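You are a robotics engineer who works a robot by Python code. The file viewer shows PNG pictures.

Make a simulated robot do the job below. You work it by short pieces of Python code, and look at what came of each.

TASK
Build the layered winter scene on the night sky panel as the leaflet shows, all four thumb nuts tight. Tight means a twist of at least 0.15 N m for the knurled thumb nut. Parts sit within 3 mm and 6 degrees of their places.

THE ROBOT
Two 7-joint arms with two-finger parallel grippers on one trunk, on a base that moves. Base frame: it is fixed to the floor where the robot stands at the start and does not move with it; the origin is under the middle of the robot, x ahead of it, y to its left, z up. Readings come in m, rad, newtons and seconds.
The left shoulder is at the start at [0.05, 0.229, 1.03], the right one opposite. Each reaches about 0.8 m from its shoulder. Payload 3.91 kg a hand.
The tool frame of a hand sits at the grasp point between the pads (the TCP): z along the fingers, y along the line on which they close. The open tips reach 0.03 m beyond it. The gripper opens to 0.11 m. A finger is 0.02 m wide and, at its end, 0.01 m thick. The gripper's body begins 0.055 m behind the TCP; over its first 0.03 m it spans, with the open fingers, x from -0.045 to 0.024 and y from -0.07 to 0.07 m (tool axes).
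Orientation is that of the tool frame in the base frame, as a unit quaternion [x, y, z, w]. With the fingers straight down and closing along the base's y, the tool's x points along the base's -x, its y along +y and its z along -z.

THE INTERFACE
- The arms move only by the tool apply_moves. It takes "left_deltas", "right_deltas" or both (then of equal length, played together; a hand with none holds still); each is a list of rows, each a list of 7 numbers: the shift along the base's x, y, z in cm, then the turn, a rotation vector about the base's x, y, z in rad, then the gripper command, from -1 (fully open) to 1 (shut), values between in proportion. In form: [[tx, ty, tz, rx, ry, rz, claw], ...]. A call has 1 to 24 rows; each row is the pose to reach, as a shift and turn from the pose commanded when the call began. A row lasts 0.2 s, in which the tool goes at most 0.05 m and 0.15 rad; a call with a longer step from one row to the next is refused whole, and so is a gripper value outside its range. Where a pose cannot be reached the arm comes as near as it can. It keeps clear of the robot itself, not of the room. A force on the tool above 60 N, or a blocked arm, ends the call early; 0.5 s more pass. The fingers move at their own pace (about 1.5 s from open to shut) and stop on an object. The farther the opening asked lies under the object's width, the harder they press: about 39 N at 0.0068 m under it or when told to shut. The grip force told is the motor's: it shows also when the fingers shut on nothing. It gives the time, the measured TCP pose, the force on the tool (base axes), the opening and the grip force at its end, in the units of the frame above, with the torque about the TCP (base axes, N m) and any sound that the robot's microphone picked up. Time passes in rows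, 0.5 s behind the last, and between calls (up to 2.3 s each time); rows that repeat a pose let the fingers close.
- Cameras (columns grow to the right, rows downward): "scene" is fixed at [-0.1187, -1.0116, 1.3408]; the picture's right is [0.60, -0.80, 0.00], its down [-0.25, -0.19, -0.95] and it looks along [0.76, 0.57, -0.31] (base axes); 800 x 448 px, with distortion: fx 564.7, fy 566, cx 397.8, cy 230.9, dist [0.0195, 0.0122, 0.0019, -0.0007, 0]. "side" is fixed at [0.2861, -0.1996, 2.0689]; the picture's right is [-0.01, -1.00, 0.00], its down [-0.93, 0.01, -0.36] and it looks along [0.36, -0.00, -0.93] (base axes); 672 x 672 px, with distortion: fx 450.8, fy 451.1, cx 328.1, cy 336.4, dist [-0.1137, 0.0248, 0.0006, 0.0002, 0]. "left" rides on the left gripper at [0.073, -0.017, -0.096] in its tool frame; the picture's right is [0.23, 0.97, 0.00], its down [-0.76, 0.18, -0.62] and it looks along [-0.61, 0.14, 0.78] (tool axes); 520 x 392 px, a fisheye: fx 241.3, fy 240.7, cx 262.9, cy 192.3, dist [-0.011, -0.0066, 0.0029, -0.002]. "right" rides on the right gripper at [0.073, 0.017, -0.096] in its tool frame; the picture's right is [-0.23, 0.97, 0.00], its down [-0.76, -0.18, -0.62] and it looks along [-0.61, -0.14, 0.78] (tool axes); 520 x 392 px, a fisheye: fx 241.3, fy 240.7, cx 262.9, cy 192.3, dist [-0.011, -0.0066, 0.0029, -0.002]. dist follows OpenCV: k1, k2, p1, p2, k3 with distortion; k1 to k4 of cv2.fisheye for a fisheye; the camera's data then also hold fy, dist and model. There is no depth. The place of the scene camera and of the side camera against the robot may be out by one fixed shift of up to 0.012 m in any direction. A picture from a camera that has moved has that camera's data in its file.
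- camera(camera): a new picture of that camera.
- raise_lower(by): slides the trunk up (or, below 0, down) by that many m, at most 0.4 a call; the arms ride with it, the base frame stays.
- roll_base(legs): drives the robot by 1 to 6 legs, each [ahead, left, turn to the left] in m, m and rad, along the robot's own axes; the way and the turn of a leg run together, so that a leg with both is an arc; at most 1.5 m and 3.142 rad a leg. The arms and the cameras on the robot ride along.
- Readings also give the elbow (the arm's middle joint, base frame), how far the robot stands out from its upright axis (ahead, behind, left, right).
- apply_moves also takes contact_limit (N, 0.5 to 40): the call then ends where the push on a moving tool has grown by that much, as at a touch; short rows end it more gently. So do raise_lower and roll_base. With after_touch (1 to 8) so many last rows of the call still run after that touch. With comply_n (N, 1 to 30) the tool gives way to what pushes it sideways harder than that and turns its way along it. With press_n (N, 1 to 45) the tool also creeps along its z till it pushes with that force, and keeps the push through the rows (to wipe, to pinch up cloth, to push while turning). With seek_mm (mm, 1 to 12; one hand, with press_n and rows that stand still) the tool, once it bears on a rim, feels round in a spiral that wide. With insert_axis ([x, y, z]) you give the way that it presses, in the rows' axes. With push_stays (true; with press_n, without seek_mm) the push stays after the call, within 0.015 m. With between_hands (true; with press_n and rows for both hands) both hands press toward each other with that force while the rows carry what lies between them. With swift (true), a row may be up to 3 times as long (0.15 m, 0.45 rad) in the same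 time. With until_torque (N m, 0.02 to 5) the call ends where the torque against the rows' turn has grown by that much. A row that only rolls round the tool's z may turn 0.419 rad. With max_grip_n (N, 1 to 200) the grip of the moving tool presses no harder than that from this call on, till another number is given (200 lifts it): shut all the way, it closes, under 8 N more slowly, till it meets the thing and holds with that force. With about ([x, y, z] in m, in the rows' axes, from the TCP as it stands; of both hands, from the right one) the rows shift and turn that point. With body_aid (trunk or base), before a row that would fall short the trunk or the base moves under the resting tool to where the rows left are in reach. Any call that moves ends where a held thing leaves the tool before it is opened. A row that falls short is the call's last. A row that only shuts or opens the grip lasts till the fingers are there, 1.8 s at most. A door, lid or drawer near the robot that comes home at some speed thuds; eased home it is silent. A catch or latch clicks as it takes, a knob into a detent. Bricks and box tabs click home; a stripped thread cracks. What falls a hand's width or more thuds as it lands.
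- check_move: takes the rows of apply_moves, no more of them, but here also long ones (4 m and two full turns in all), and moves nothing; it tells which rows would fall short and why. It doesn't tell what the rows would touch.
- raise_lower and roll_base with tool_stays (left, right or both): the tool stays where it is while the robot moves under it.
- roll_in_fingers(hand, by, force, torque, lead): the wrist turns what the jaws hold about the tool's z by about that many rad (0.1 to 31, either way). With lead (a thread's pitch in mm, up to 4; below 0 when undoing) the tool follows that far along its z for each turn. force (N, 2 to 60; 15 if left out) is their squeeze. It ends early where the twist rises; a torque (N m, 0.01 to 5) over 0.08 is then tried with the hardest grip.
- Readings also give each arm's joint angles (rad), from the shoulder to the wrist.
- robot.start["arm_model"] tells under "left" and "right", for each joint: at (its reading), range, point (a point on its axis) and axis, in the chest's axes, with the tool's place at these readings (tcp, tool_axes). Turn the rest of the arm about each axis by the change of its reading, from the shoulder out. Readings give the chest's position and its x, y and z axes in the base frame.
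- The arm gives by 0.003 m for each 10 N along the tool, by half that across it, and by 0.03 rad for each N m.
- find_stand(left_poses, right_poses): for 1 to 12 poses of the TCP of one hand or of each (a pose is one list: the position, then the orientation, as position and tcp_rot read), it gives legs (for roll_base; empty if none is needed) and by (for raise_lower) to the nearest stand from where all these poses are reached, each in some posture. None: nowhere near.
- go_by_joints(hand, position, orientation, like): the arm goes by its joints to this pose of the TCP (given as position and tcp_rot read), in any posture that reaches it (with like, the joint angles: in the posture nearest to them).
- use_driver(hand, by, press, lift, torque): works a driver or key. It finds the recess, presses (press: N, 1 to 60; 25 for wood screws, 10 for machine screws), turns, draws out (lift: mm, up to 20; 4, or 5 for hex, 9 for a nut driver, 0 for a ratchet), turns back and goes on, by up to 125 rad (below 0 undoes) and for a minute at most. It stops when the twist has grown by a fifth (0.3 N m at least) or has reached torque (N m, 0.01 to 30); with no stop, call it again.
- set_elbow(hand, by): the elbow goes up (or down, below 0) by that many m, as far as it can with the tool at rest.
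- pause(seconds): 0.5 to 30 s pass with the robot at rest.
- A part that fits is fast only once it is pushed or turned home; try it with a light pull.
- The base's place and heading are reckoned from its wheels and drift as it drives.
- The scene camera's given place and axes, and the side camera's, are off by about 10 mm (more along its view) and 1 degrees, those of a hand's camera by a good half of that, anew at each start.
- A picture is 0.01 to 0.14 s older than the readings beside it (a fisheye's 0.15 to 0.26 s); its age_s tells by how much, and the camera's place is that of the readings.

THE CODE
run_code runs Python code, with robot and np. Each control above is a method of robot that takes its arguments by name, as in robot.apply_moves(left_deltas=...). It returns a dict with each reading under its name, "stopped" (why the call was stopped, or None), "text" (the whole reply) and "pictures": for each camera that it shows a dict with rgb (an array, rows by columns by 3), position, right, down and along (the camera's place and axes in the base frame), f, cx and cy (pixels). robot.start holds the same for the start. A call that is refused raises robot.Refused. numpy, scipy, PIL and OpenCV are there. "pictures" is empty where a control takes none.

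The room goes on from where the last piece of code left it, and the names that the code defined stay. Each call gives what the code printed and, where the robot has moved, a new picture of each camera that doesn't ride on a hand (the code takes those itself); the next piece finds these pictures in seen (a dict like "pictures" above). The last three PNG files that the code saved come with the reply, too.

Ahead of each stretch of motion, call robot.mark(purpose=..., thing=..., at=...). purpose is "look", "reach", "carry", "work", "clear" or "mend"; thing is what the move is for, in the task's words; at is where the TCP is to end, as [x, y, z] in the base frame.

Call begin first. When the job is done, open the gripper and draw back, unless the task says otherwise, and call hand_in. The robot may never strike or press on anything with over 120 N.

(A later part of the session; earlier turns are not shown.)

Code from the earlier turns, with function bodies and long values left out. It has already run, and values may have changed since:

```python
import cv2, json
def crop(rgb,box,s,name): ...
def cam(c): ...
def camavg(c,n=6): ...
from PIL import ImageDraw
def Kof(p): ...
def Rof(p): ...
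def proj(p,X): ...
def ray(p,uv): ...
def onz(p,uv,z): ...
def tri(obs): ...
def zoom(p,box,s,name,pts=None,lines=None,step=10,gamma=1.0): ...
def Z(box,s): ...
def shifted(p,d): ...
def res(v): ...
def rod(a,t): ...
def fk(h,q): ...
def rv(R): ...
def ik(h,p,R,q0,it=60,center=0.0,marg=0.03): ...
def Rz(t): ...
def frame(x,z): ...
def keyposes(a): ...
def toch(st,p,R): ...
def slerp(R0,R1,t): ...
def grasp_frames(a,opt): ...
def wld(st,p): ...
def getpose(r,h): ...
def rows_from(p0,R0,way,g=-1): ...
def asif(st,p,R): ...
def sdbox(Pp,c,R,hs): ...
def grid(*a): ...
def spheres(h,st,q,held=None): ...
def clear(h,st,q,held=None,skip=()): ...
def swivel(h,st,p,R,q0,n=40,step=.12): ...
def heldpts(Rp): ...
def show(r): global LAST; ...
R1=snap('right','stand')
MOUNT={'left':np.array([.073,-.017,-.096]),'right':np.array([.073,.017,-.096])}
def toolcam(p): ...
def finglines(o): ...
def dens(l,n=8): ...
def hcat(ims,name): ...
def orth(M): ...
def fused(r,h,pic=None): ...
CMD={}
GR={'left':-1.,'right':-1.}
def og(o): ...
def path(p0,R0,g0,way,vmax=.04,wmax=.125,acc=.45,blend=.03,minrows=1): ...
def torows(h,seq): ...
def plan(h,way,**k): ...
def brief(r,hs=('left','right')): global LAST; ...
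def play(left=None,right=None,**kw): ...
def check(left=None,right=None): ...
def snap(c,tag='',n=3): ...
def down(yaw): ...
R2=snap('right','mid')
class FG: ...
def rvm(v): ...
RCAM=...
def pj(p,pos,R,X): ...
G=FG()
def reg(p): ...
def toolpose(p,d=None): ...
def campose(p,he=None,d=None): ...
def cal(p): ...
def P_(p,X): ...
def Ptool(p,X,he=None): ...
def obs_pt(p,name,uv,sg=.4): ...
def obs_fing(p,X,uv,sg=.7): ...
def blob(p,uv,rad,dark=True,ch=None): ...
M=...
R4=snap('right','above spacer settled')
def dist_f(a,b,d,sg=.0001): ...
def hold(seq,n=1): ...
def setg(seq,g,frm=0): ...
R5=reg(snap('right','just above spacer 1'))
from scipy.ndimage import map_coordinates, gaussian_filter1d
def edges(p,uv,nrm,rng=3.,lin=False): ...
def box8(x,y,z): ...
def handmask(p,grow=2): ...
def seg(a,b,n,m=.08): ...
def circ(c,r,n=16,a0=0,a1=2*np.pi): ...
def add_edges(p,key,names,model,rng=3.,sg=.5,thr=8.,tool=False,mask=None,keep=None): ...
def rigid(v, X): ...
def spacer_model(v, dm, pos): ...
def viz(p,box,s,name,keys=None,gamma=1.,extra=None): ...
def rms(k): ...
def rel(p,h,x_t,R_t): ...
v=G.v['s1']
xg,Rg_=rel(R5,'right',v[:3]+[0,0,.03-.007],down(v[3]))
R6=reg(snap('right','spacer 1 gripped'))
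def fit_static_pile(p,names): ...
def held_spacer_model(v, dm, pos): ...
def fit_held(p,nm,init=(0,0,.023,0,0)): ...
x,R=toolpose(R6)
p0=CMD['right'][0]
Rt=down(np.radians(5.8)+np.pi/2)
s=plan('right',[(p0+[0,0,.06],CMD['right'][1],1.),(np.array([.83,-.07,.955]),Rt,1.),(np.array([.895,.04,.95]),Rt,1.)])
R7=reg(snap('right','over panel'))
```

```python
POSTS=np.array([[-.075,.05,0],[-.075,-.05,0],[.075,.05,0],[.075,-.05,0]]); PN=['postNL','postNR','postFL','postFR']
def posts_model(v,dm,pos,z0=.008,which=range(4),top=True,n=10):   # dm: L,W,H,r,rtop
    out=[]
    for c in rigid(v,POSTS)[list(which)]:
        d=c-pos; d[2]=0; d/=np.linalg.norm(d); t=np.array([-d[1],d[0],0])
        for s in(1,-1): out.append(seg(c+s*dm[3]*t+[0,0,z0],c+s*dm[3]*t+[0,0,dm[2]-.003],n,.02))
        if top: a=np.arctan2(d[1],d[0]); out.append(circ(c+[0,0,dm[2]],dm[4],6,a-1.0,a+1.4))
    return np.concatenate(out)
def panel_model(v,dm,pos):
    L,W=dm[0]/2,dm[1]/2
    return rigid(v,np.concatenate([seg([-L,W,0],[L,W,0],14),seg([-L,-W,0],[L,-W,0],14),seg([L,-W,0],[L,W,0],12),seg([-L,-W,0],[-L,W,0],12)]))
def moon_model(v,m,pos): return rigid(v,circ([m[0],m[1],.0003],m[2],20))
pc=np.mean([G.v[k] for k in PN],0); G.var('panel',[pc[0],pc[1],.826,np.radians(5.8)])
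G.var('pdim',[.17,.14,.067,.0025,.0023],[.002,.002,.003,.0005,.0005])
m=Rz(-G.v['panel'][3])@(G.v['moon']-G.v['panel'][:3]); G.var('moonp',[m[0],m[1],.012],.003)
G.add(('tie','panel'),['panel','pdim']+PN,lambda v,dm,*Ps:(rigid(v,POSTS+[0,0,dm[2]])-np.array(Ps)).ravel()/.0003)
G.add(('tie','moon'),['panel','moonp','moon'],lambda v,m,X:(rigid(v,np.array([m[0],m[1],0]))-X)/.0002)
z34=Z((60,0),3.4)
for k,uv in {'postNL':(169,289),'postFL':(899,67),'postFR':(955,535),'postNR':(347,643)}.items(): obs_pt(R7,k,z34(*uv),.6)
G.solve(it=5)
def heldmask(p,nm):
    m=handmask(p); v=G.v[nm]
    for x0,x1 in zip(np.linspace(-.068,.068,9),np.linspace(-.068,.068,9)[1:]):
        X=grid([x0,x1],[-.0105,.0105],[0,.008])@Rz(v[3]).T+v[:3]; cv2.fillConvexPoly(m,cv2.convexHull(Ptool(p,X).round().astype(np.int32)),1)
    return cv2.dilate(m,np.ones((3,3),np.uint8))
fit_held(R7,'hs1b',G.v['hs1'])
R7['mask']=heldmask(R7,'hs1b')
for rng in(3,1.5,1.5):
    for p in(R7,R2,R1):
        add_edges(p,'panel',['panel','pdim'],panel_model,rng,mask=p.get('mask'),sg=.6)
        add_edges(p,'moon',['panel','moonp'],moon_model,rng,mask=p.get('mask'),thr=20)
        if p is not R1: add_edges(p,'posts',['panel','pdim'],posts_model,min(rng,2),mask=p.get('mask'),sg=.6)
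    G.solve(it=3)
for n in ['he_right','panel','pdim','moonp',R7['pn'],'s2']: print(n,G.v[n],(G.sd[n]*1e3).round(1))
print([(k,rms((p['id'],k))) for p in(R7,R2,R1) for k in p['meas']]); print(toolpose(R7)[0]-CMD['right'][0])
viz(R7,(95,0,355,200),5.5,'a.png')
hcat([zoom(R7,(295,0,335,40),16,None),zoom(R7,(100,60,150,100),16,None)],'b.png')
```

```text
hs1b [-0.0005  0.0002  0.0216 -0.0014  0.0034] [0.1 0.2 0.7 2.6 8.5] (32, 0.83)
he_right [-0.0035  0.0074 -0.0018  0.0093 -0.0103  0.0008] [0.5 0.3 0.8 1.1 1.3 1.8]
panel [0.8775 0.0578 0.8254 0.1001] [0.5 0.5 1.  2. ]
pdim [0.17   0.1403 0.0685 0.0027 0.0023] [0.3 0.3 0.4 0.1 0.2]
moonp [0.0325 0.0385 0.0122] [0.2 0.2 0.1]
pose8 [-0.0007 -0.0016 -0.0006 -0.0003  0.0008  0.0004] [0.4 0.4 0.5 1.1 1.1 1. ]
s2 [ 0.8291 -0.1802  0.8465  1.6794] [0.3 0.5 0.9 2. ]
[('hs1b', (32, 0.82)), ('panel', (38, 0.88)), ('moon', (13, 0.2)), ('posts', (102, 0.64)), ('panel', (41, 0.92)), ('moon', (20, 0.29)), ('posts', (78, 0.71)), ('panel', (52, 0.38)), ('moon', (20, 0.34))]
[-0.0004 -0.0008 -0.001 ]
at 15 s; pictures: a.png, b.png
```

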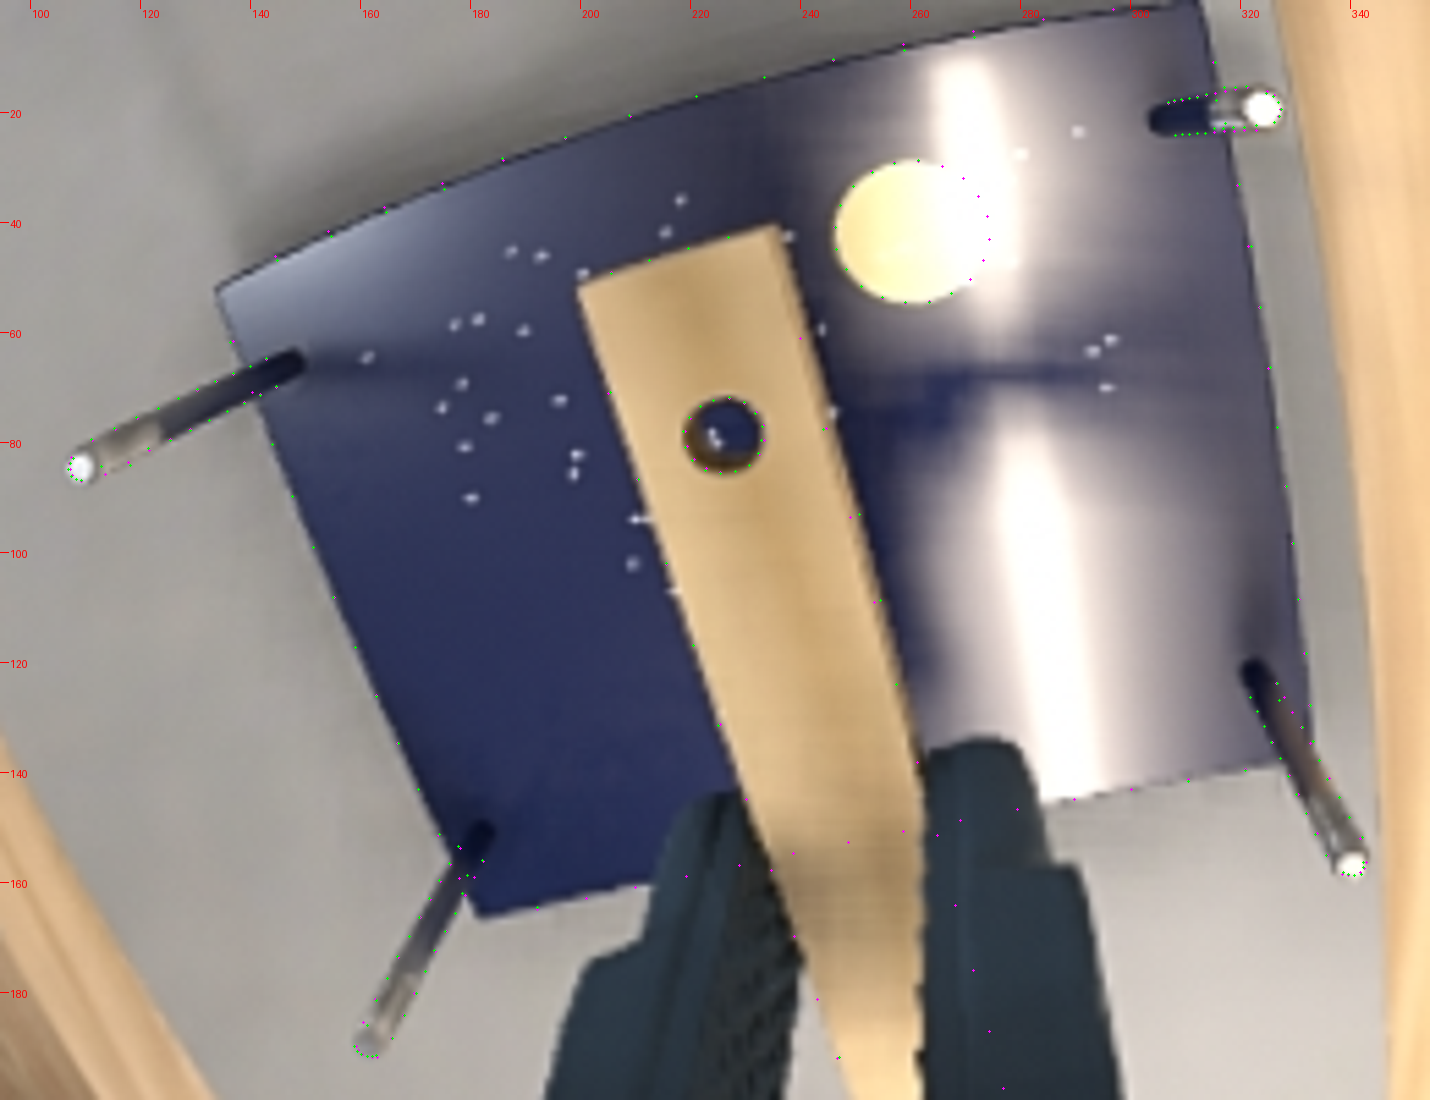

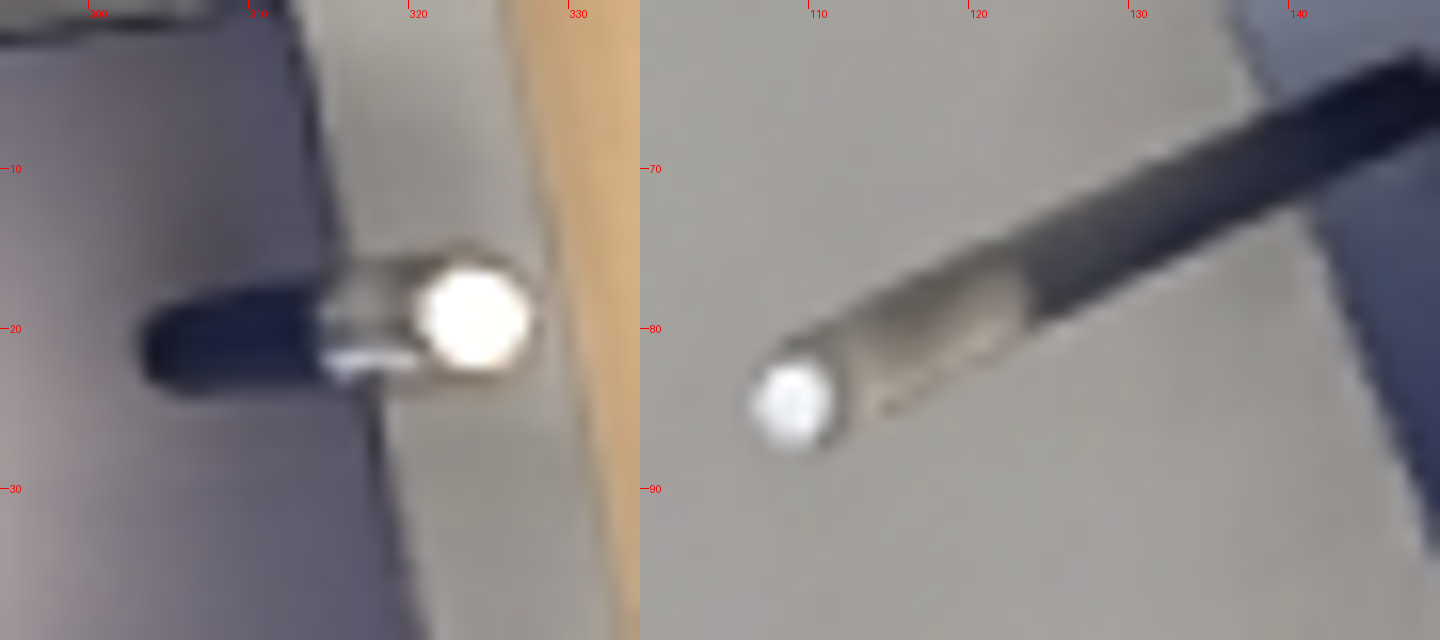

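```python
def held_spacer_model(v,dm,pos):
    X=spacer_model(np.zeros(4),dm,pos); X=np.concatenate([X[:16],X[46:64]]); return X@(Rz(v[3])@rvm([0,v[4],0])).T+v[:3]
def fit_held(p,nm,z=.0227):
    G.var(nm,[0,0,z,0,0],[.003,.0004,.0004,.004,.004])
    for rng in(4,2,1.5):
        add_edges(p,nm,[nm,'spdim'],held_spacer_model,rng,tool=True); G.solve(free=[nm],it=4)
    print(nm,G.v[nm],(G.sd[nm]*1e3).round(1),rms((p['id'],nm)))
fit_held(R6,'hs1'); fit_held(R7,'hs1b')
def spacer_target(hs,side,zbot,pan='panel'):
    """tool pose that puts the held spacer on the post pair (side=+1 far,-1 near) with its underside at zbot"""
    v=G.v[pan]; c=rigid(v,np.array([side*.075,0,0])); c[2]=zbot+.008
    Rs=down(v[3]+np.pi/2); Rt=Rs@(Rz(hs[3])).T; return c-Rt@hs[:3],Rt
ZT=G.v['panel'][2]+G.v['pdim'][2]; print('post top',ZT)
xt,Rt=rel(R7,'right',*spacer_target(G.v['hs1b'],1,ZT+.003))
s=plan('right',[(xt+[-.01,-.005,.012],Rt,1.,.012),(xt,Rt,1.)],vmax=.025); print(check(right=s)); play(right=hold(s))
R8=reg(snap('right','spacer 1 over far posts')); fit_held(R8,'hs1c'); R8['mask']=heldmask(R8,'hs1c')
def fit_panel_view(p,free=None,parts=('panel','moon','posts'),z0=.008):
    for rng in(3,1.5,1.5):
        if 'panel' in parts: add_edges(p,'panel',['panel','pdim'],panel_model,rng,mask=p.get('mask'),sg=.6)
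        if 'moon' in parts: add_edges(p,'moon',['panel','moonp'],moon_model,rng,mask=p.get('mask'),thr=20)
        if 'posts' in parts: add_edges(p,'posts',['panel','pdim'],lambda v,dm,pos:posts_model(v,dm,pos,z0),min(rng,2),mask=p.get('mask'),sg=.6)
        G.solve(free=free or [p['pn']],it=4)
    print([(k,rms((p['id'],k))) for k in p['meas']],'tool-cmd mm',((toolpose(p)[0]-p['cmd'][0])*1e3).round(2),(G.sd[p['pn']]*1e3).round(2))
fit_panel_view(R8)
def spacer_err(p,nm,side):
    x,R=toolpose(p); hs=G.v[nm]; H=(np.array([[.05,0,.008],[-.05,0,.008]])@(Rz(hs[3])@rvm([0,hs[4],0])).T+hs[:3])@R.T+x
    Pp=rigid(G.v['panel'],np.array([[side*.075,.05,G.v['pdim'][2]],[side*.075,-.05,G.v['pdim'][2]]])); print('hole-post mm',((H-Pp)*1e3).round(2).tolist()); return H-Pp,Pp
e,Pp=spacer_err(R8,'hs1c',1)
hcat([viz(R8,(30,0,300,240),4,None,extra=P_(R8,Pp)),zoom(R8,(205,58,245,98),12,None,pts=P_(R8,Pp))],'a.png')
```

```text
hs1 [-0.0008  0.0001  0.0227 -0.0025  0.0007] [0.1 0.1 0.4 2.3 3.9] (28, 0.39)
hs1b [-0.0008 -0.      0.0226 -0.0016  0.001 ] [0.1 0.1 0.4 2.3 3.9] (28, 0.44)
post top 0.8939079918620335
every row is in reach
t 16.9 stopped None chest z 1.1415
  right [0.9525 0.0666 0.929 ] err mm [ 0.  -0.2  0.5] mrad [ 1.5  3.1 -0.4] F [-1.1, 0.8, 0.4] T [0.02, 0.01, 0.02] open 0.0173 18.6 
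     q [1.644, 0.124, -1.855, 0.819, -1.326, 1.421, -0.859] elb [0.7308, -0.135, 1.16]
  * right joints allow a turn about the tool's z of [3.84, -2.094]
hs1c [-0.0007  0.      0.0225 -0.0017  0.0013] [0.1 0.1 0.4 2.3 3.9] (28, 0.48)
[('hs1c', (28, 0.48)), ('panel', (37, 0.59)), ('moon', (15, 0.68)), ('posts', (52, 0.85))] tool-cmd mm [1.65 1.04 0.35] [0.17 0.16 0.26 1.08 1.11 0.86]
hole-post mm [[2.25, 1.86, 4.48], [1.92, 1.83, 4.34]]
at 17 s; pictures: scene, side, a.png
```

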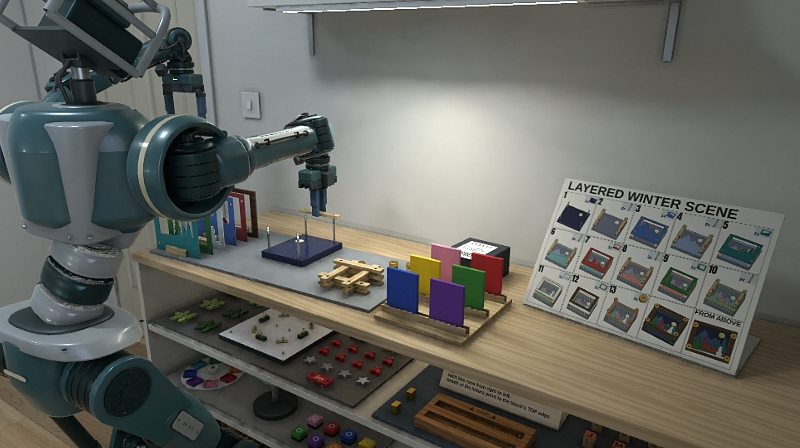

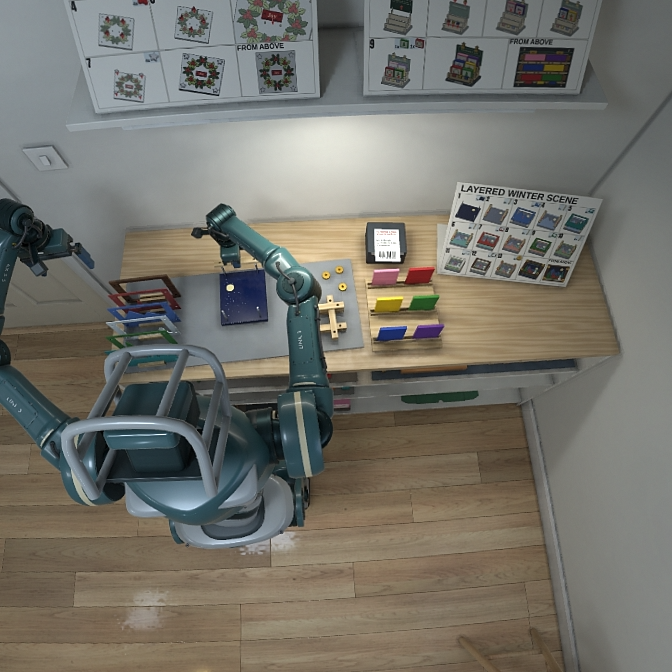

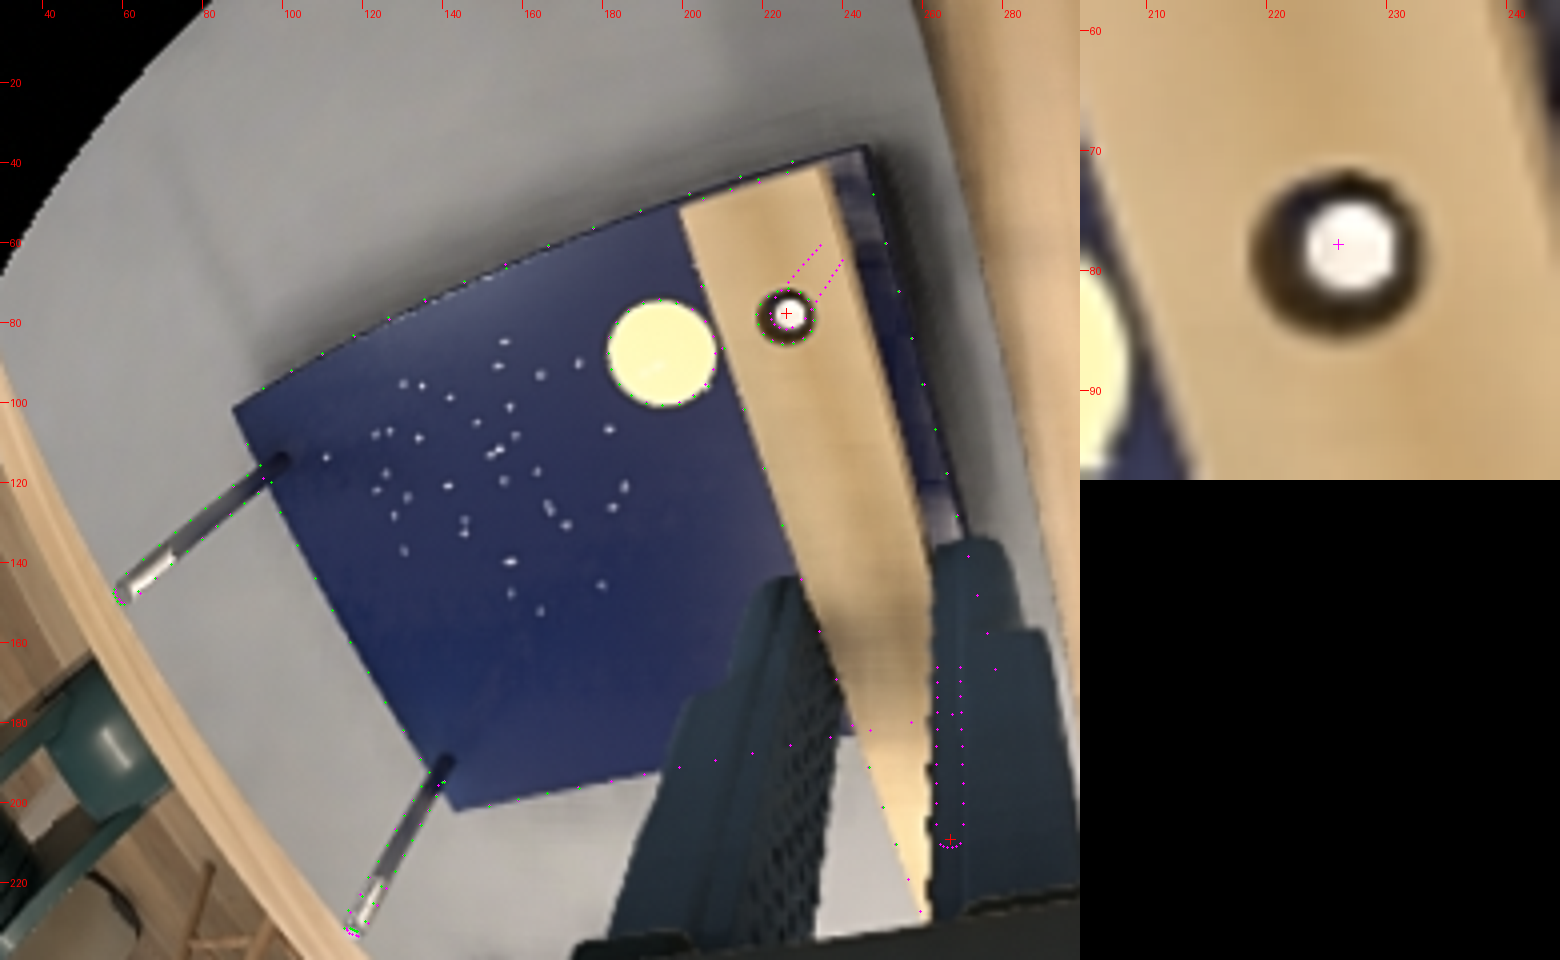

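```python
def obs_posttop(p,i,uv,sg=.2):
    uv=np.array(uv,float); G.add((p['id'],'top%d'%i),p['vars']+['panel','pdim'],lambda he,d,v,dm:(pj(p,*campose(p,he,d),rigid(v,POSTS[i]+[0,0,dm[2]]))[0]-uv)/sg)
u=blob(R8,(227,78),5.5,False); print(u); obs_posttop(R8,2,u,.15)
obs_posttop(R7,2,blob(R7,(324,19.3),5.5,False)); obs_posttop(R7,0,blob(R7,(109,84.6),4.5,False)); obs_posttop(R7,3,blob(R7,(340.4,156.9),4,False),.3)
G.solve(it=4)
for p in(R7,R8): fit_panel_view(p)
G.solve(it=4)
for n in ['he_right','panel','pdim','moonp']: print(n,G.v[n],(G.sd[n]*1e3).round(1))
for p in(R1,R2,R4,R5,R6,R7,R8):
    x,R=toolpose(p); print(p['id'],((x-p['cmd'][0])*1e3).round(1),((x-p['tcp'][0])*1e3).round(1),((x+R@MOUNT['right']-p['position'])*1e3).round(1),(rv(R@p['cmd'][1].T)*1e3).round(1),(rv(R@p['tcp'][1].T)*1e3).round(1))
print([(k,G.res(k).round(1)) for k in G.f if 'top' in str(k[1])])
e,Pp=spacer_err(R8,'hs1c',1)
```

```text
[227.0503  78.1543]
[('hs1b', (28, 0.41)), ('panel', (38, 0.93)), ('moon', (13, 0.32)), ('posts', (101, 0.66))] tool-cmd mm [-0.8  -0.98 -0.95] [0.11 0.09 0.14 0.95 0.96 0.52]
[('hs1c', (28, 0.43)), ('panel', (37, 0.64)), ('moon', (15, 0.41)), ('posts', (52, 0.95))] tool-cmd mm [0.9  0.7  0.64] [0.1  0.1  0.26 0.96 0.96 0.65]
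he_right [-0.0031  0.0074 -0.0015  0.009  -0.0125  0.001 ] [0.4 0.2 0.5 1.  1.1 1.4]
panel [0.8772 0.0575 0.8262 0.0989] [0.4 0.4 0.7 1.6]
pdim [0.1692 0.1401 0.0682 0.0026 0.002 ] [0.2 0.2 0.3 0.  0.1]
moonp [0.0324 0.0383 0.0121] [0.1 0.1 0.1]
1 [-0.8  0.2  0.4] [-0.  -0.6  0.8] [-1.5  0.9  0.1] [ 0.6  0.6 -0.8] [ 0.6  0.6 -0.8]
2 [ 0.6 -0.3 -0. ] [ 0.   0.  -1.2] [-0.9  0.1  0.6] [ 4.1 -1.1 -3.7] [-0.5  0.5 -0.5]
5 [-0.3  0.3 -0.4] [0.7 1.6 0.1] [-0.8  1.4  0.1] [ 0.2  0.  -0.7] [ 1.7 -1.3 -0.4]
6 [ 0.6 -0.5 -0.1] [0.7 0.7 1.4] [0.3 0.4 0.3] [-0.7  1.9  2.9] [-0.5 -0.9  0. ]
7 [ 0.4  0.  -0.6] [ 0.  -1.   0.2] [ 1.3  0.  -0.8] [-0.5  1.6 -2.5] [-1.1 -1.9 -0.1]
8 [-0.8 -1.  -1. ] [-0.7 -1.7  0.3] [-1.6 -2.7 -1.1] [-0.6  1.9  3.1] [-1.9  0.4 -0.4]
9 [0.9 0.7 0.6] [0.9 0.9 0.1] [ 1.1  0.9 -0.2] [-0.3  1.5  0.3] [-1.8 -1.6  0.8]
[((9, 'top2'), array([-0.7, -0.2])), ((8, 'top2'), array([-0.4, -0.7])), ((8, 'top0'), array([ 0.9, -0.7])), ((8, 'top3'), array([-0.3, -1.5]))]
hole-post mm [[1.73, 2.04, 4.15], [1.51, 2.01, 4.1]]
at 17 s; pictures: none, as the robot has not moved
```

```python
xt,Rt=rel(R8,'right',*spacer_target(G.v['hs1c'],1,G.v['panel'][2]+G.v['pdim'][2]+.0015)); print((xt-CMD['right'][0])*1e3,rv(Rt@CMD['right'][1].T)*1e3)
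play(right=[(xt,Rt,1.)]*2)
R9=reg(snap('right','spacer 1 corrected')); fit_held(R9,'hs1d'); R9['mask']=heldmask(R9,'hs1d')
fit_panel_view(R9)
u=blob(R9,P_(R9,rigid(G.v['panel'],POSTS[2]+[0,0,G.v['pdim'][2]]))[0],5.5,False); print(u); obs_posttop(R9,2,u,.15); fit_panel_view(R9)
e,Pp=spacer_err(R9,'hs1d',1)
zoom(R9,(205,58,245,98),12,'a.png',pts=P_(R9,Pp))
```

```text
[-1.6161 -2.0331 -2.6258] [0.4825 0.0812 2.1811]
t 17.3 stopped None chest z 1.1415
  right [0.951  0.065  0.9261] err mm [0.2 0.2 0.3] mrad [ 1.   3.  -2.6] F [0.5, 0.3, -0.3] T [-0.01, 0.0, 0.01] open 0.0173 18.4 
     q [1.641, 0.131, -1.857, 0.836, -1.328, 1.414, -0.852] elb [0.7344, -0.1363, 1.1568]
  * right joints allow a turn about the tool's z of [3.84, -2.094]
hs1d [-0.0005  0.      0.0226 -0.0006  0.0008] [0.1 0.1 0.4 2.3 3.9] (28, 0.4)
[('hs1d', (28, 0.4)), ('panel', (37, 0.61)), ('moon', (15, 0.54)), ('posts', (52, 0.97))] tool-cmd mm [2.42 2.4  2.05] [0.17 0.16 0.26 1.08 1.11 0.86]
[227.19    78.3207]
[('hs1d', (28, 0.4)), ('panel', (37, 0.68)), ('moon', (15, 0.47)), ('posts', (52, 1.0))] tool-cmd mm [2.24 2.54 1.98] [0.09 0.1  0.26 0.96 0.97 0.65]
hole-post mm [[1.45, 1.88, 2.91], [1.23, 1.86, 2.8]]
at 17 s; pictures: scene, side, a.png
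```

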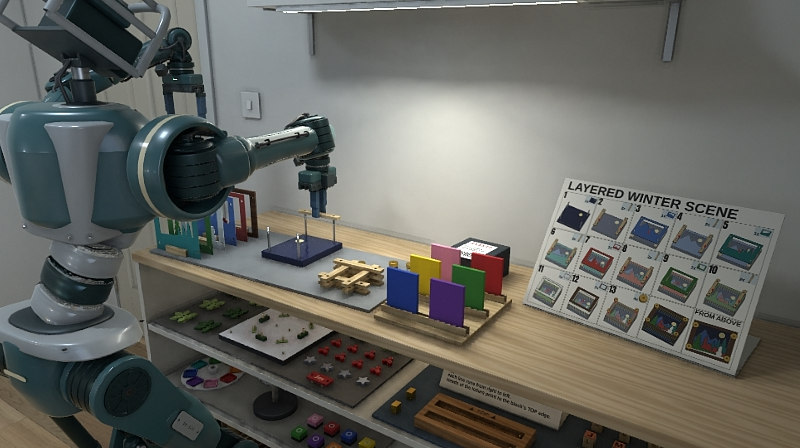

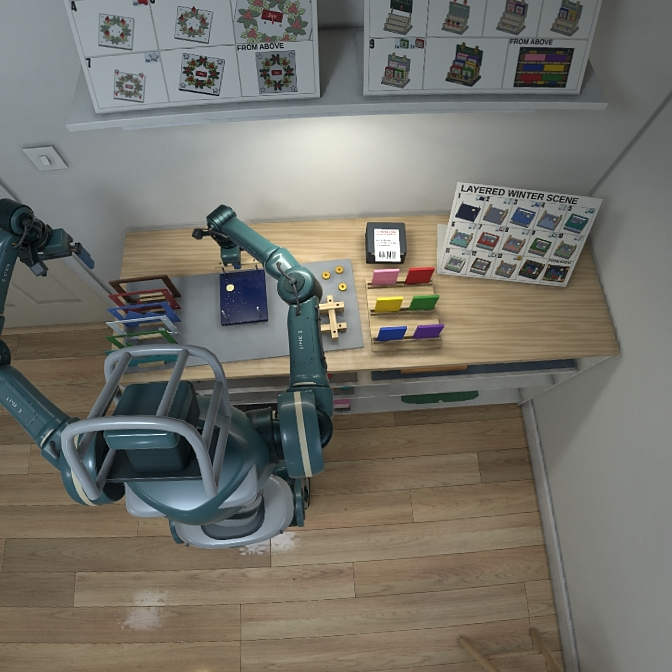

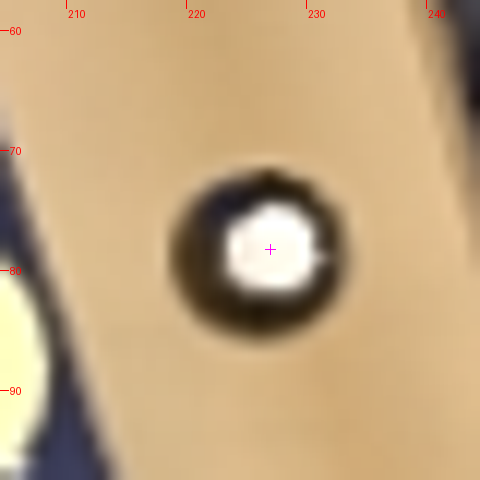

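```python
def drop(p):
    for k in list(G.f):
        if k[0]==p['id']: del G.f[k]
drop(R9)
for p in(R2,R5,R7,R8): G.pr[p['pn']]=(np.zeros(6),np.array([.0011]*3+[.002]*3))
def settle(sec=.5):
    global LAST
    LAST=robot.pause(seconds=sec); return LAST
def look(c,tag='',wait=True):
    if wait: settle()
    return reg(snap(c,tag))
R9=look('right','spacer 1 corrected'); fit_held(R9,'hs1d'); R9['mask']=heldmask(R9,'hs1d')
fit_panel_view(R9)
e,Pp=spacer_err(R9,'hs1d',1); print(LAST['right_position'],LAST['right_mean force'],LAST['time_s'])
zoom(R9,(205,58,245,98),12,'a.png',pts=P_(R9,Pp))
```

```text
hs1d [-0.0007 -0.0001  0.0227 -0.0021  0.0003] [0.1 0.1 0.4 2.3 3.9] (28, 0.89)
[('hs1d', (28, 0.89)), ('panel', (37, 0.71)), ('moon', (15, 0.27)), ('posts', (52, 0.77))] tool-cmd mm [1.44 1.46 0.27] [0.16 0.16 0.25 1.08 1.11 0.85]
hole-post mm [[0.53, 0.64, 1.0], [0.36, 0.63, 0.9]]
[0.9511, 0.0647, 0.9261] [0.13, -0.23, -0.03] 17.8
at 18 s; pictures: scene, side, a.png
```

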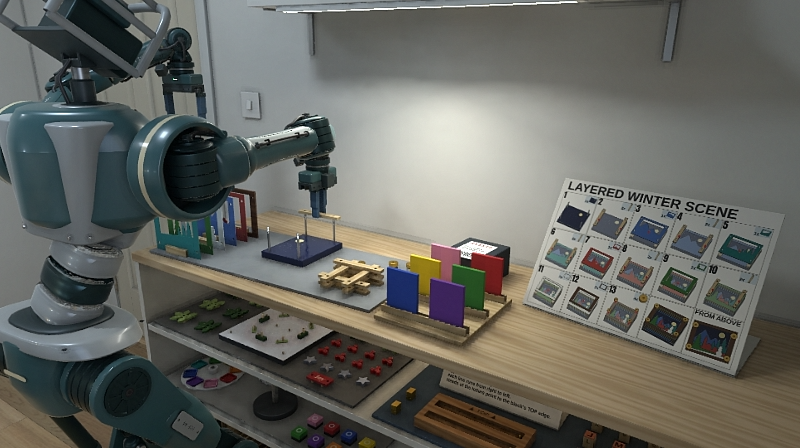

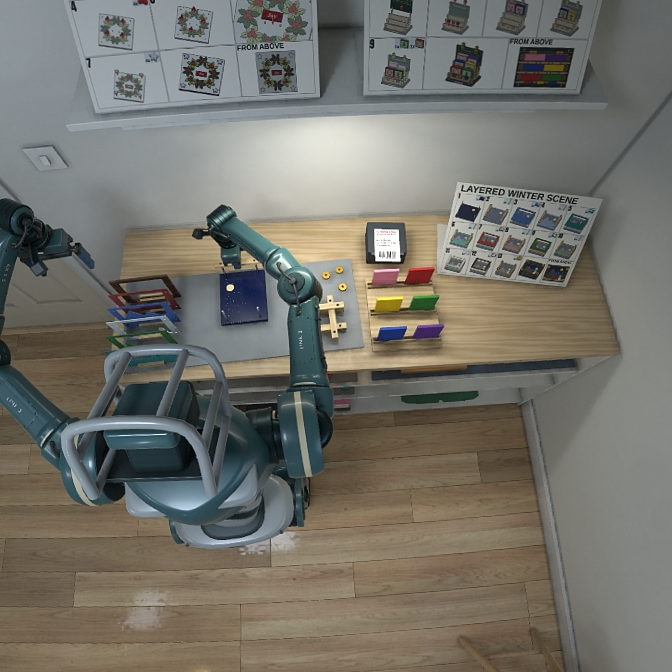

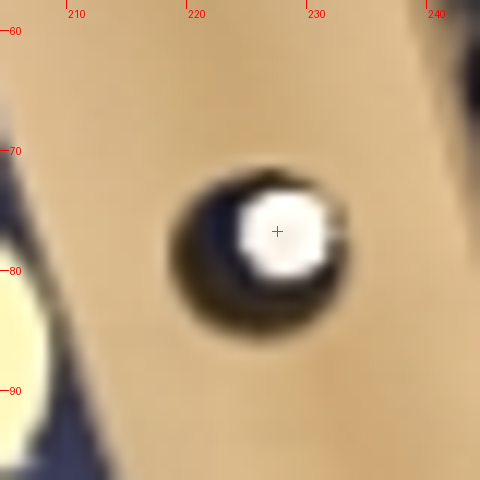

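```python
u=blob(R9,(228.2,77),5,False); print(u); obs_posttop(R9,2,u,.15); fit_panel_view(R9); e,Pp=spacer_err(R9,'hs1d',1)
ZP=G.v['panel'][2]
xt,Rt=rel(R9,'right',*spacer_target(G.v['hs1d'],1,ZP+.0003))
z0=CMD['right'][0][2]
zs_=[z0-.0003,z0-.004,z0-.012]+list(np.linspace(z0-.012,xt[2],5)[1:])
r=play(right=[(np.r_[xt[:2],z],Rt,1.) for z in zs_],contact_limit=4)
R10=look('right','spacer 1 down'); print(LAST['right_mean force'],LAST['right_wrist_torque'])
zoom(R10,(30,0,330,260),4,'a.png')
```

```text
[228.5429  76.715 ]
[('hs1d', (28, 0.89)), ('panel', (37, 0.78)), ('moon', (15, 0.28)), ('posts', (52, 0.81))] tool-cmd mm [1.12 1.47 0.27] [0.1  0.09 0.25 0.96 0.98 0.66]
hole-post mm [[0.21, 0.65, 0.99], [0.11, 0.64, 0.91]]
t 21.8 stopped stopped in row 7 (right hand): the force on the tool changed by as much as was asked; the commanded pose now lies on the row's line, as far along as the tool got chest z 1.1414
  right [0.9505 0.0636 0.8592] err mm [0. 0. 0.] mrad [0. 0. 0.] F [0.3, 0.0, 0.7] T [0.03, 0.0, 0.04] open 0.0173 18.9 
     q [1.524, 0.103, -1.883, 0.773, -1.37, 1.316, -0.874] elb [0.7287, -0.1269, 1.1201]
  * right joints allow a turn about the tool's z of [3.84, -2.094]
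  * stopped in row 7 (right hand) the force on the tool changed by as much as was asked; the commanded pose now lies on the row's line, as far along as the tool got
[-0.07, 0.5, 0.34] [-0.02, 0.0, -0.02]
at 22 s; pictures: scene, side, a.png
```

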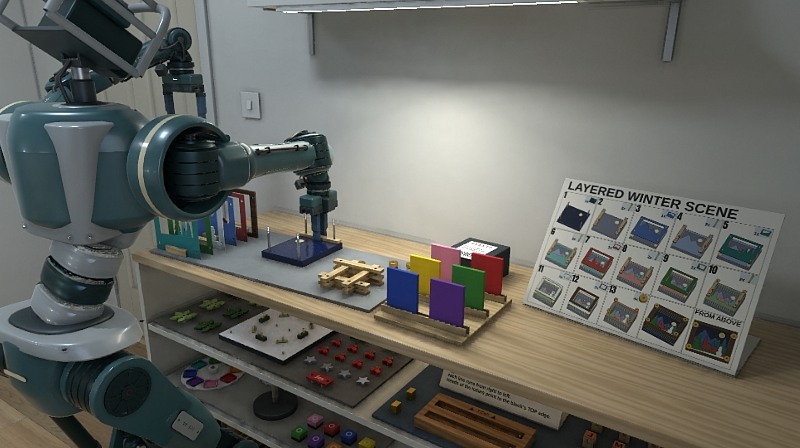

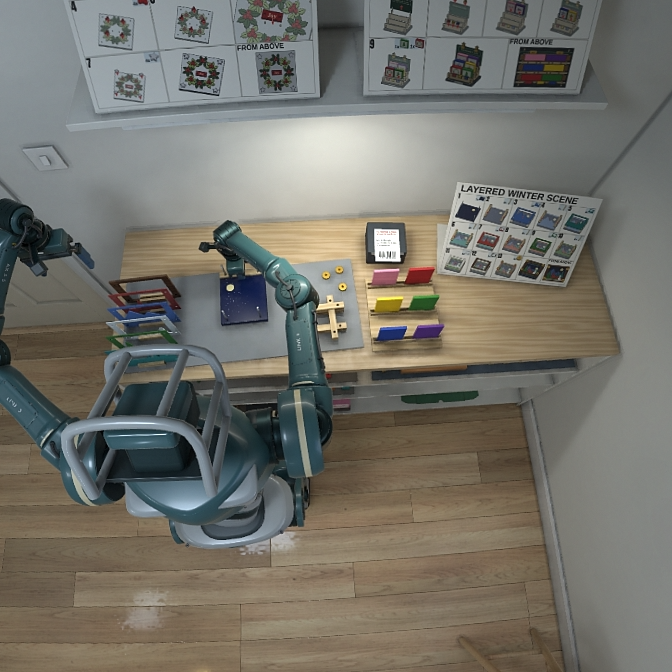

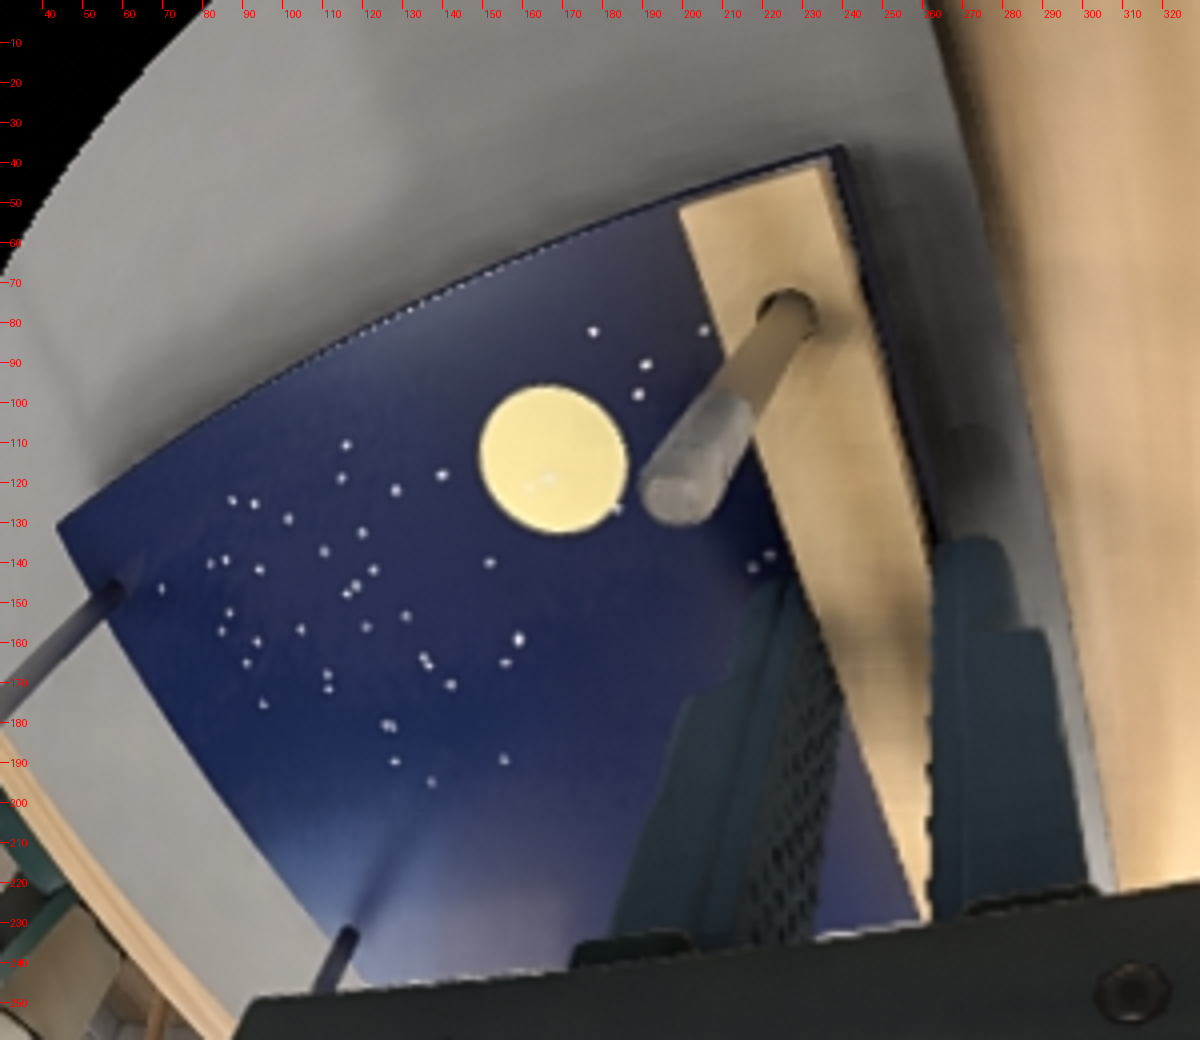

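```python
G.pr[R10['pn']]=(np.zeros(6),np.array([.001]*3+[.002]*3))
G.var('hs1e',G.v['hs1d'])
R10['mask']=heldmask(R10,'hs1e')
for rng in(4,2,1.5):
    add_edges(R10,'panel',['panel','pdim'],panel_model,rng,mask=R10['mask'],sg=.6)
    add_edges(R10,'moon',['panel','moonp'],moon_model,rng,mask=R10['mask'],thr=20)
    add_edges(R10,'posts',['panel','pdim'],lambda v,dm,pos:posts_model(v,dm,pos,.012,[0,1]),min(rng,2),mask=R10['mask'],sg=.6)
    add_edges(R10,'post2',['panel','pdim'],lambda v,dm,pos:posts_model(v,dm,pos,.012,[2],False),rng,sg=.8)
    G.solve(free=[R10['pn']],it=4)
G.solve(it=4)
for n in ['he_right','tip','panel','pdim','moonp','hs1d']: print(n,G.v[n],(G.sd[n]*1e3).round(1))
print([(k,rms((R10['id'],k))) for k in R10['meas']])
x,R=toolpose(R10); print('tool',x,'above panel',x[2]-G.v['panel'][2],'spacer gap',x[2]-G.v['hs1d'][2]-.008-G.v['panel'][2])
for p in(R1,R2,R4,R5,R6,R7,R8,R9,R10):
    x,R=toolpose(p); print(p['id'],((x-p['cmd'][0])*1e3).round(1),((x-p['tcp'][0])*1e3).round(1),(rv(R@p['cmd'][1].T)*1e3).round(1))
viz(R10,(30,20,280,250),5,'a.png')
```

```text
he_right [-0.0029  0.0074 -0.0016  0.0089 -0.0129  0.0017] [0.4 0.2 0.5 1.  1.1 1.4]
tip [-0.0004  0.0006  0.0004] [0.2 0.2 0.5]
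panel [0.8769 0.0568 0.827  0.0983] [0.4 0.4 0.7 1.5]
pdim [0.1688 0.1397 0.0677 0.0027 0.002 ] [0.2 0.2 0.3 0.  0.1]
moonp [0.0322 0.0383 0.012 ] [0.1 0.1 0.1]
hs1d [-0.0006 -0.0001  0.0227 -0.0015  0.0002] [0.3 0.2 0.4 2.5 3.9]
[('panel', (25, 0.66)), ('moon', (20, 0.77)), ('posts', (19, 0.76)), ('post2', (19, 0.74))]
tool [0.9507 0.0646 0.8587] above panel 0.031675434709655725 spacer gap 0.0009479495069358856
1 [-0.7 -0.1  0.2] [ 0.  -0.8  0.5] [ 0.2  0.7 -0.9]
2 [ 0.5 -0.8 -0.2] [-0.1 -0.5 -1.4] [ 4.5 -1.3 -3.7]
5 [-0.5 -0.  -0.3] [0.5 1.3 0.2] [ 0.   0.2 -0.6]
6 [ 0.4 -0.8  0.1] [0.6 0.4 1.6] [-1.2  2.3  3.1]
7 [ 0.3 -0.3 -0.5] [-0.1 -1.4  0.3] [-0.6  1.6 -2.4]
8 [-1.  -1.8 -0.8] [-0.9 -2.5  0.5] [-1.2  3.2  3.2]
9 [ 0.6 -0.1  0.8] [0.6 0.1 0.3] [-1.5  2.5  0.6]
11 [0.8 0.6 0.4] [0.5 0.7 0.2] [-0.2  0.6 -1.4]
12 [ 0.2  1.  -0.5] [ 0.2  1.  -0.5] [-0.2 -0.6  0.5]
at 22 s; pictures: a.png
```

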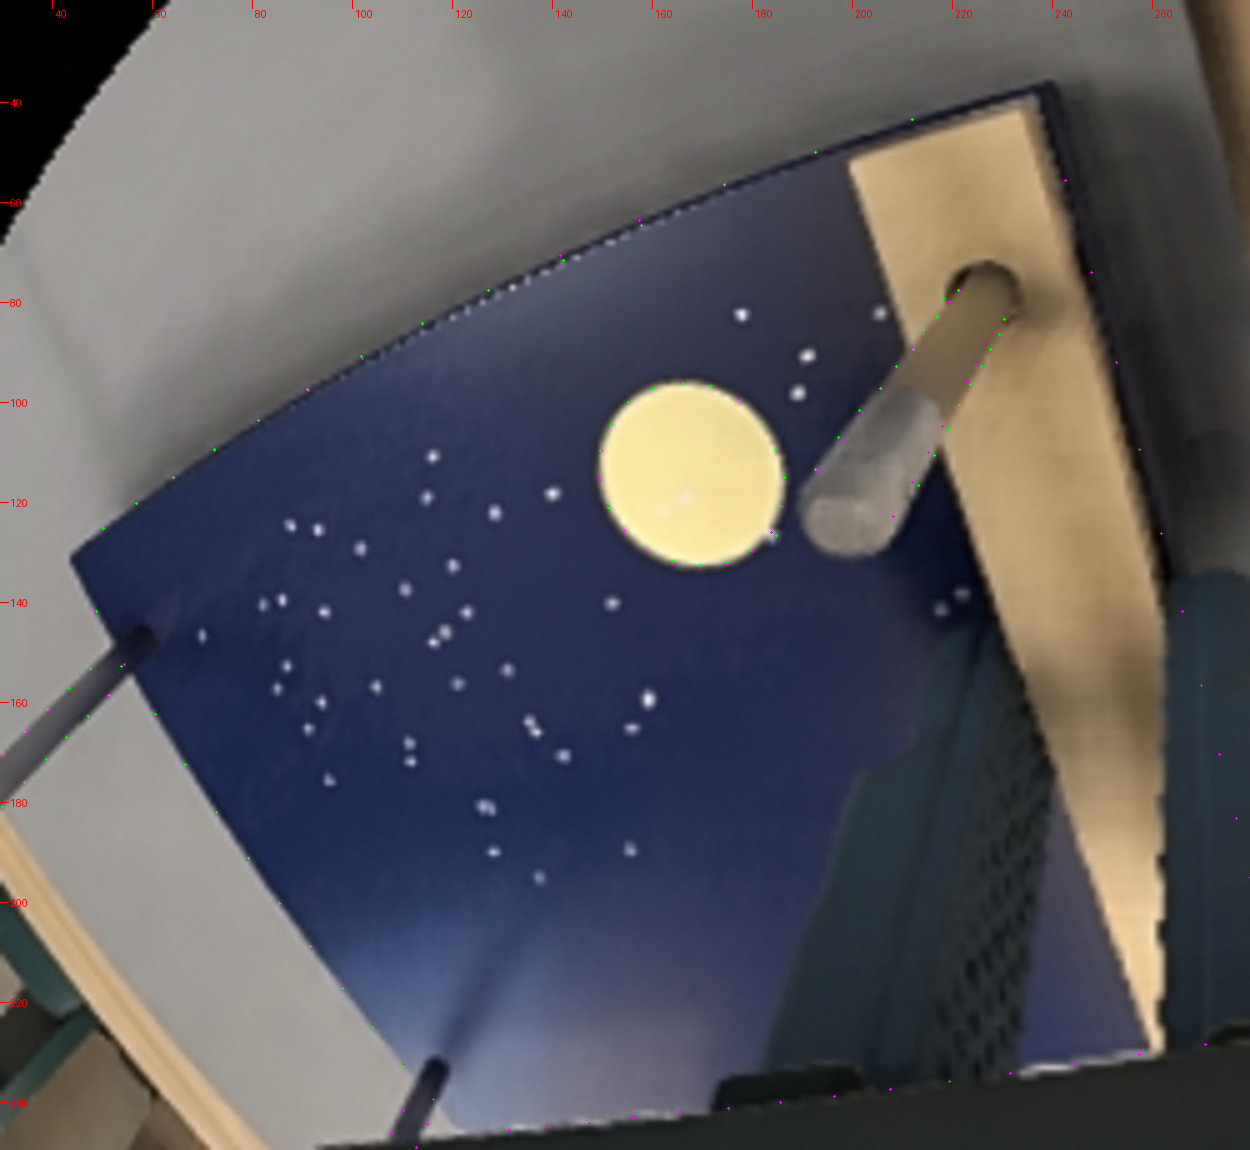

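```python
from scipy.ndimage import gaussian_filter, maximum_filter
def findstars(p):
    g=p['rgb'].astype(float)[:,:,:2].mean(2); d=gaussian_filter(g,.7)-gaussian_filter(g,2.2); mx=(d==maximum_filter(d,5))&(d>9)&(p['mask']==0)
    out=[]
    for y,x in zip(*np.nonzero(mx)):
        if x<4 or y<4 or x>515 or y>387: continue
        w=np.clip(d[y-2:y+3,x-2:x+3]-.25*d[y,x],0,None); yy,xx=np.mgrid[y-2:y+3,x-2:x+3]; u=np.array([(w*xx).sum(),(w*yy).sum()])/w.sum()
        X=onz(cal(p),u,G.v['panel'][2])[0]; l=Rz(-G.v['panel'][3])@(X-G.v['panel'][:3])
        if abs(l[0])<.069 and -.03<l[1]<.064 and np.hypot(*(l[:2]-G.v['moonp'][:2]))>.015: out.append((l[:2],u))
    return out
SS={p['id']:findstars(p) for p in(R7,R8,R9,R10)}; print({k:len(v) for k,v in SS.items()})
base=[l for l,u in SS[R10['id']]]; base=[l for l in base if sorted(np.linalg.norm(np.array(base)-l,axis=1))[1]>.004]
STARS=[]
for i,l in enumerate(base):
    m=[(p,min(SS[p['id']],key=lambda t:np.linalg.norm(t[0]-l))) for p in(R7,R8,R9,R10)]; m=[(p,t) for p,t in m if np.linalg.norm(t[0]-l)<.0015]
    if len(m)<3: continue
    nm='star%d'%i; G.var(nm,l); STARS.append(nm)
    for p,t in m:
        G.add((p['id'],nm),p['vars']+['panel',nm],lambda he,d,v,s_,p=p,u=t[1]:(pj(p,*campose(p,he,d),rigid(v,np.r_[s_,.0002]))[0]-u)/.15)
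print(len(STARS))
def cost(): return sum(np.sum(4*np.log1p((G.res(k)/2)**2)) for k in G.f)
G.solve(it=4); print(cost(),G.v['pdim'],G.v['he_right'])
print('star rms px',{p['id']:round(float(np.sqrt(np.mean([G.res(k)**2 for k in G.f if k[0]==p['id'] and str(k[1]).startswith('star')]))*.15),3) for p in(R7,R8,R9,R10)})
# profile the post spacing
import copy
keep=copy.deepcopy(G.v)
for a in('postNR','postNL'): G.f.pop(('d',a,a.replace('N','F')),None)
for sp in(.149,.150,.151,.152,.153):
    POSTS[:,0]=np.sign(POSTS[:,0])*sp/2; G.solve(it=3); print(sp,round(cost(),1),G.v['pdim'])
```

```text
{8: 29, 9: 33, 11: 34, 12: 49}
31
488.6951434338905 [0.1688 0.1398 0.0677 0.0027 0.002 ] [-0.003   0.0074 -0.0016  0.0089 -0.0128  0.0017]
star rms px {8: 0.132, 9: 0.105, 11: 0.093, 12: 0.069}
0.149 542.7 [0.1683 0.1395 0.0677 0.0027 0.0021]
0.15 488.5 [0.1688 0.1398 0.0677 0.0027 0.002 ]
0.151 494.7 [0.1694 0.14   0.0677 0.0027 0.0021]
0.152 556.0 [0.1699 0.1403 0.0677 0.0027 0.0021]
0.153 660.1 [0.1704 0.1405 0.0676 0.0027 0.0021]
at 22 s; pictures: none, as the robot has not moved
```

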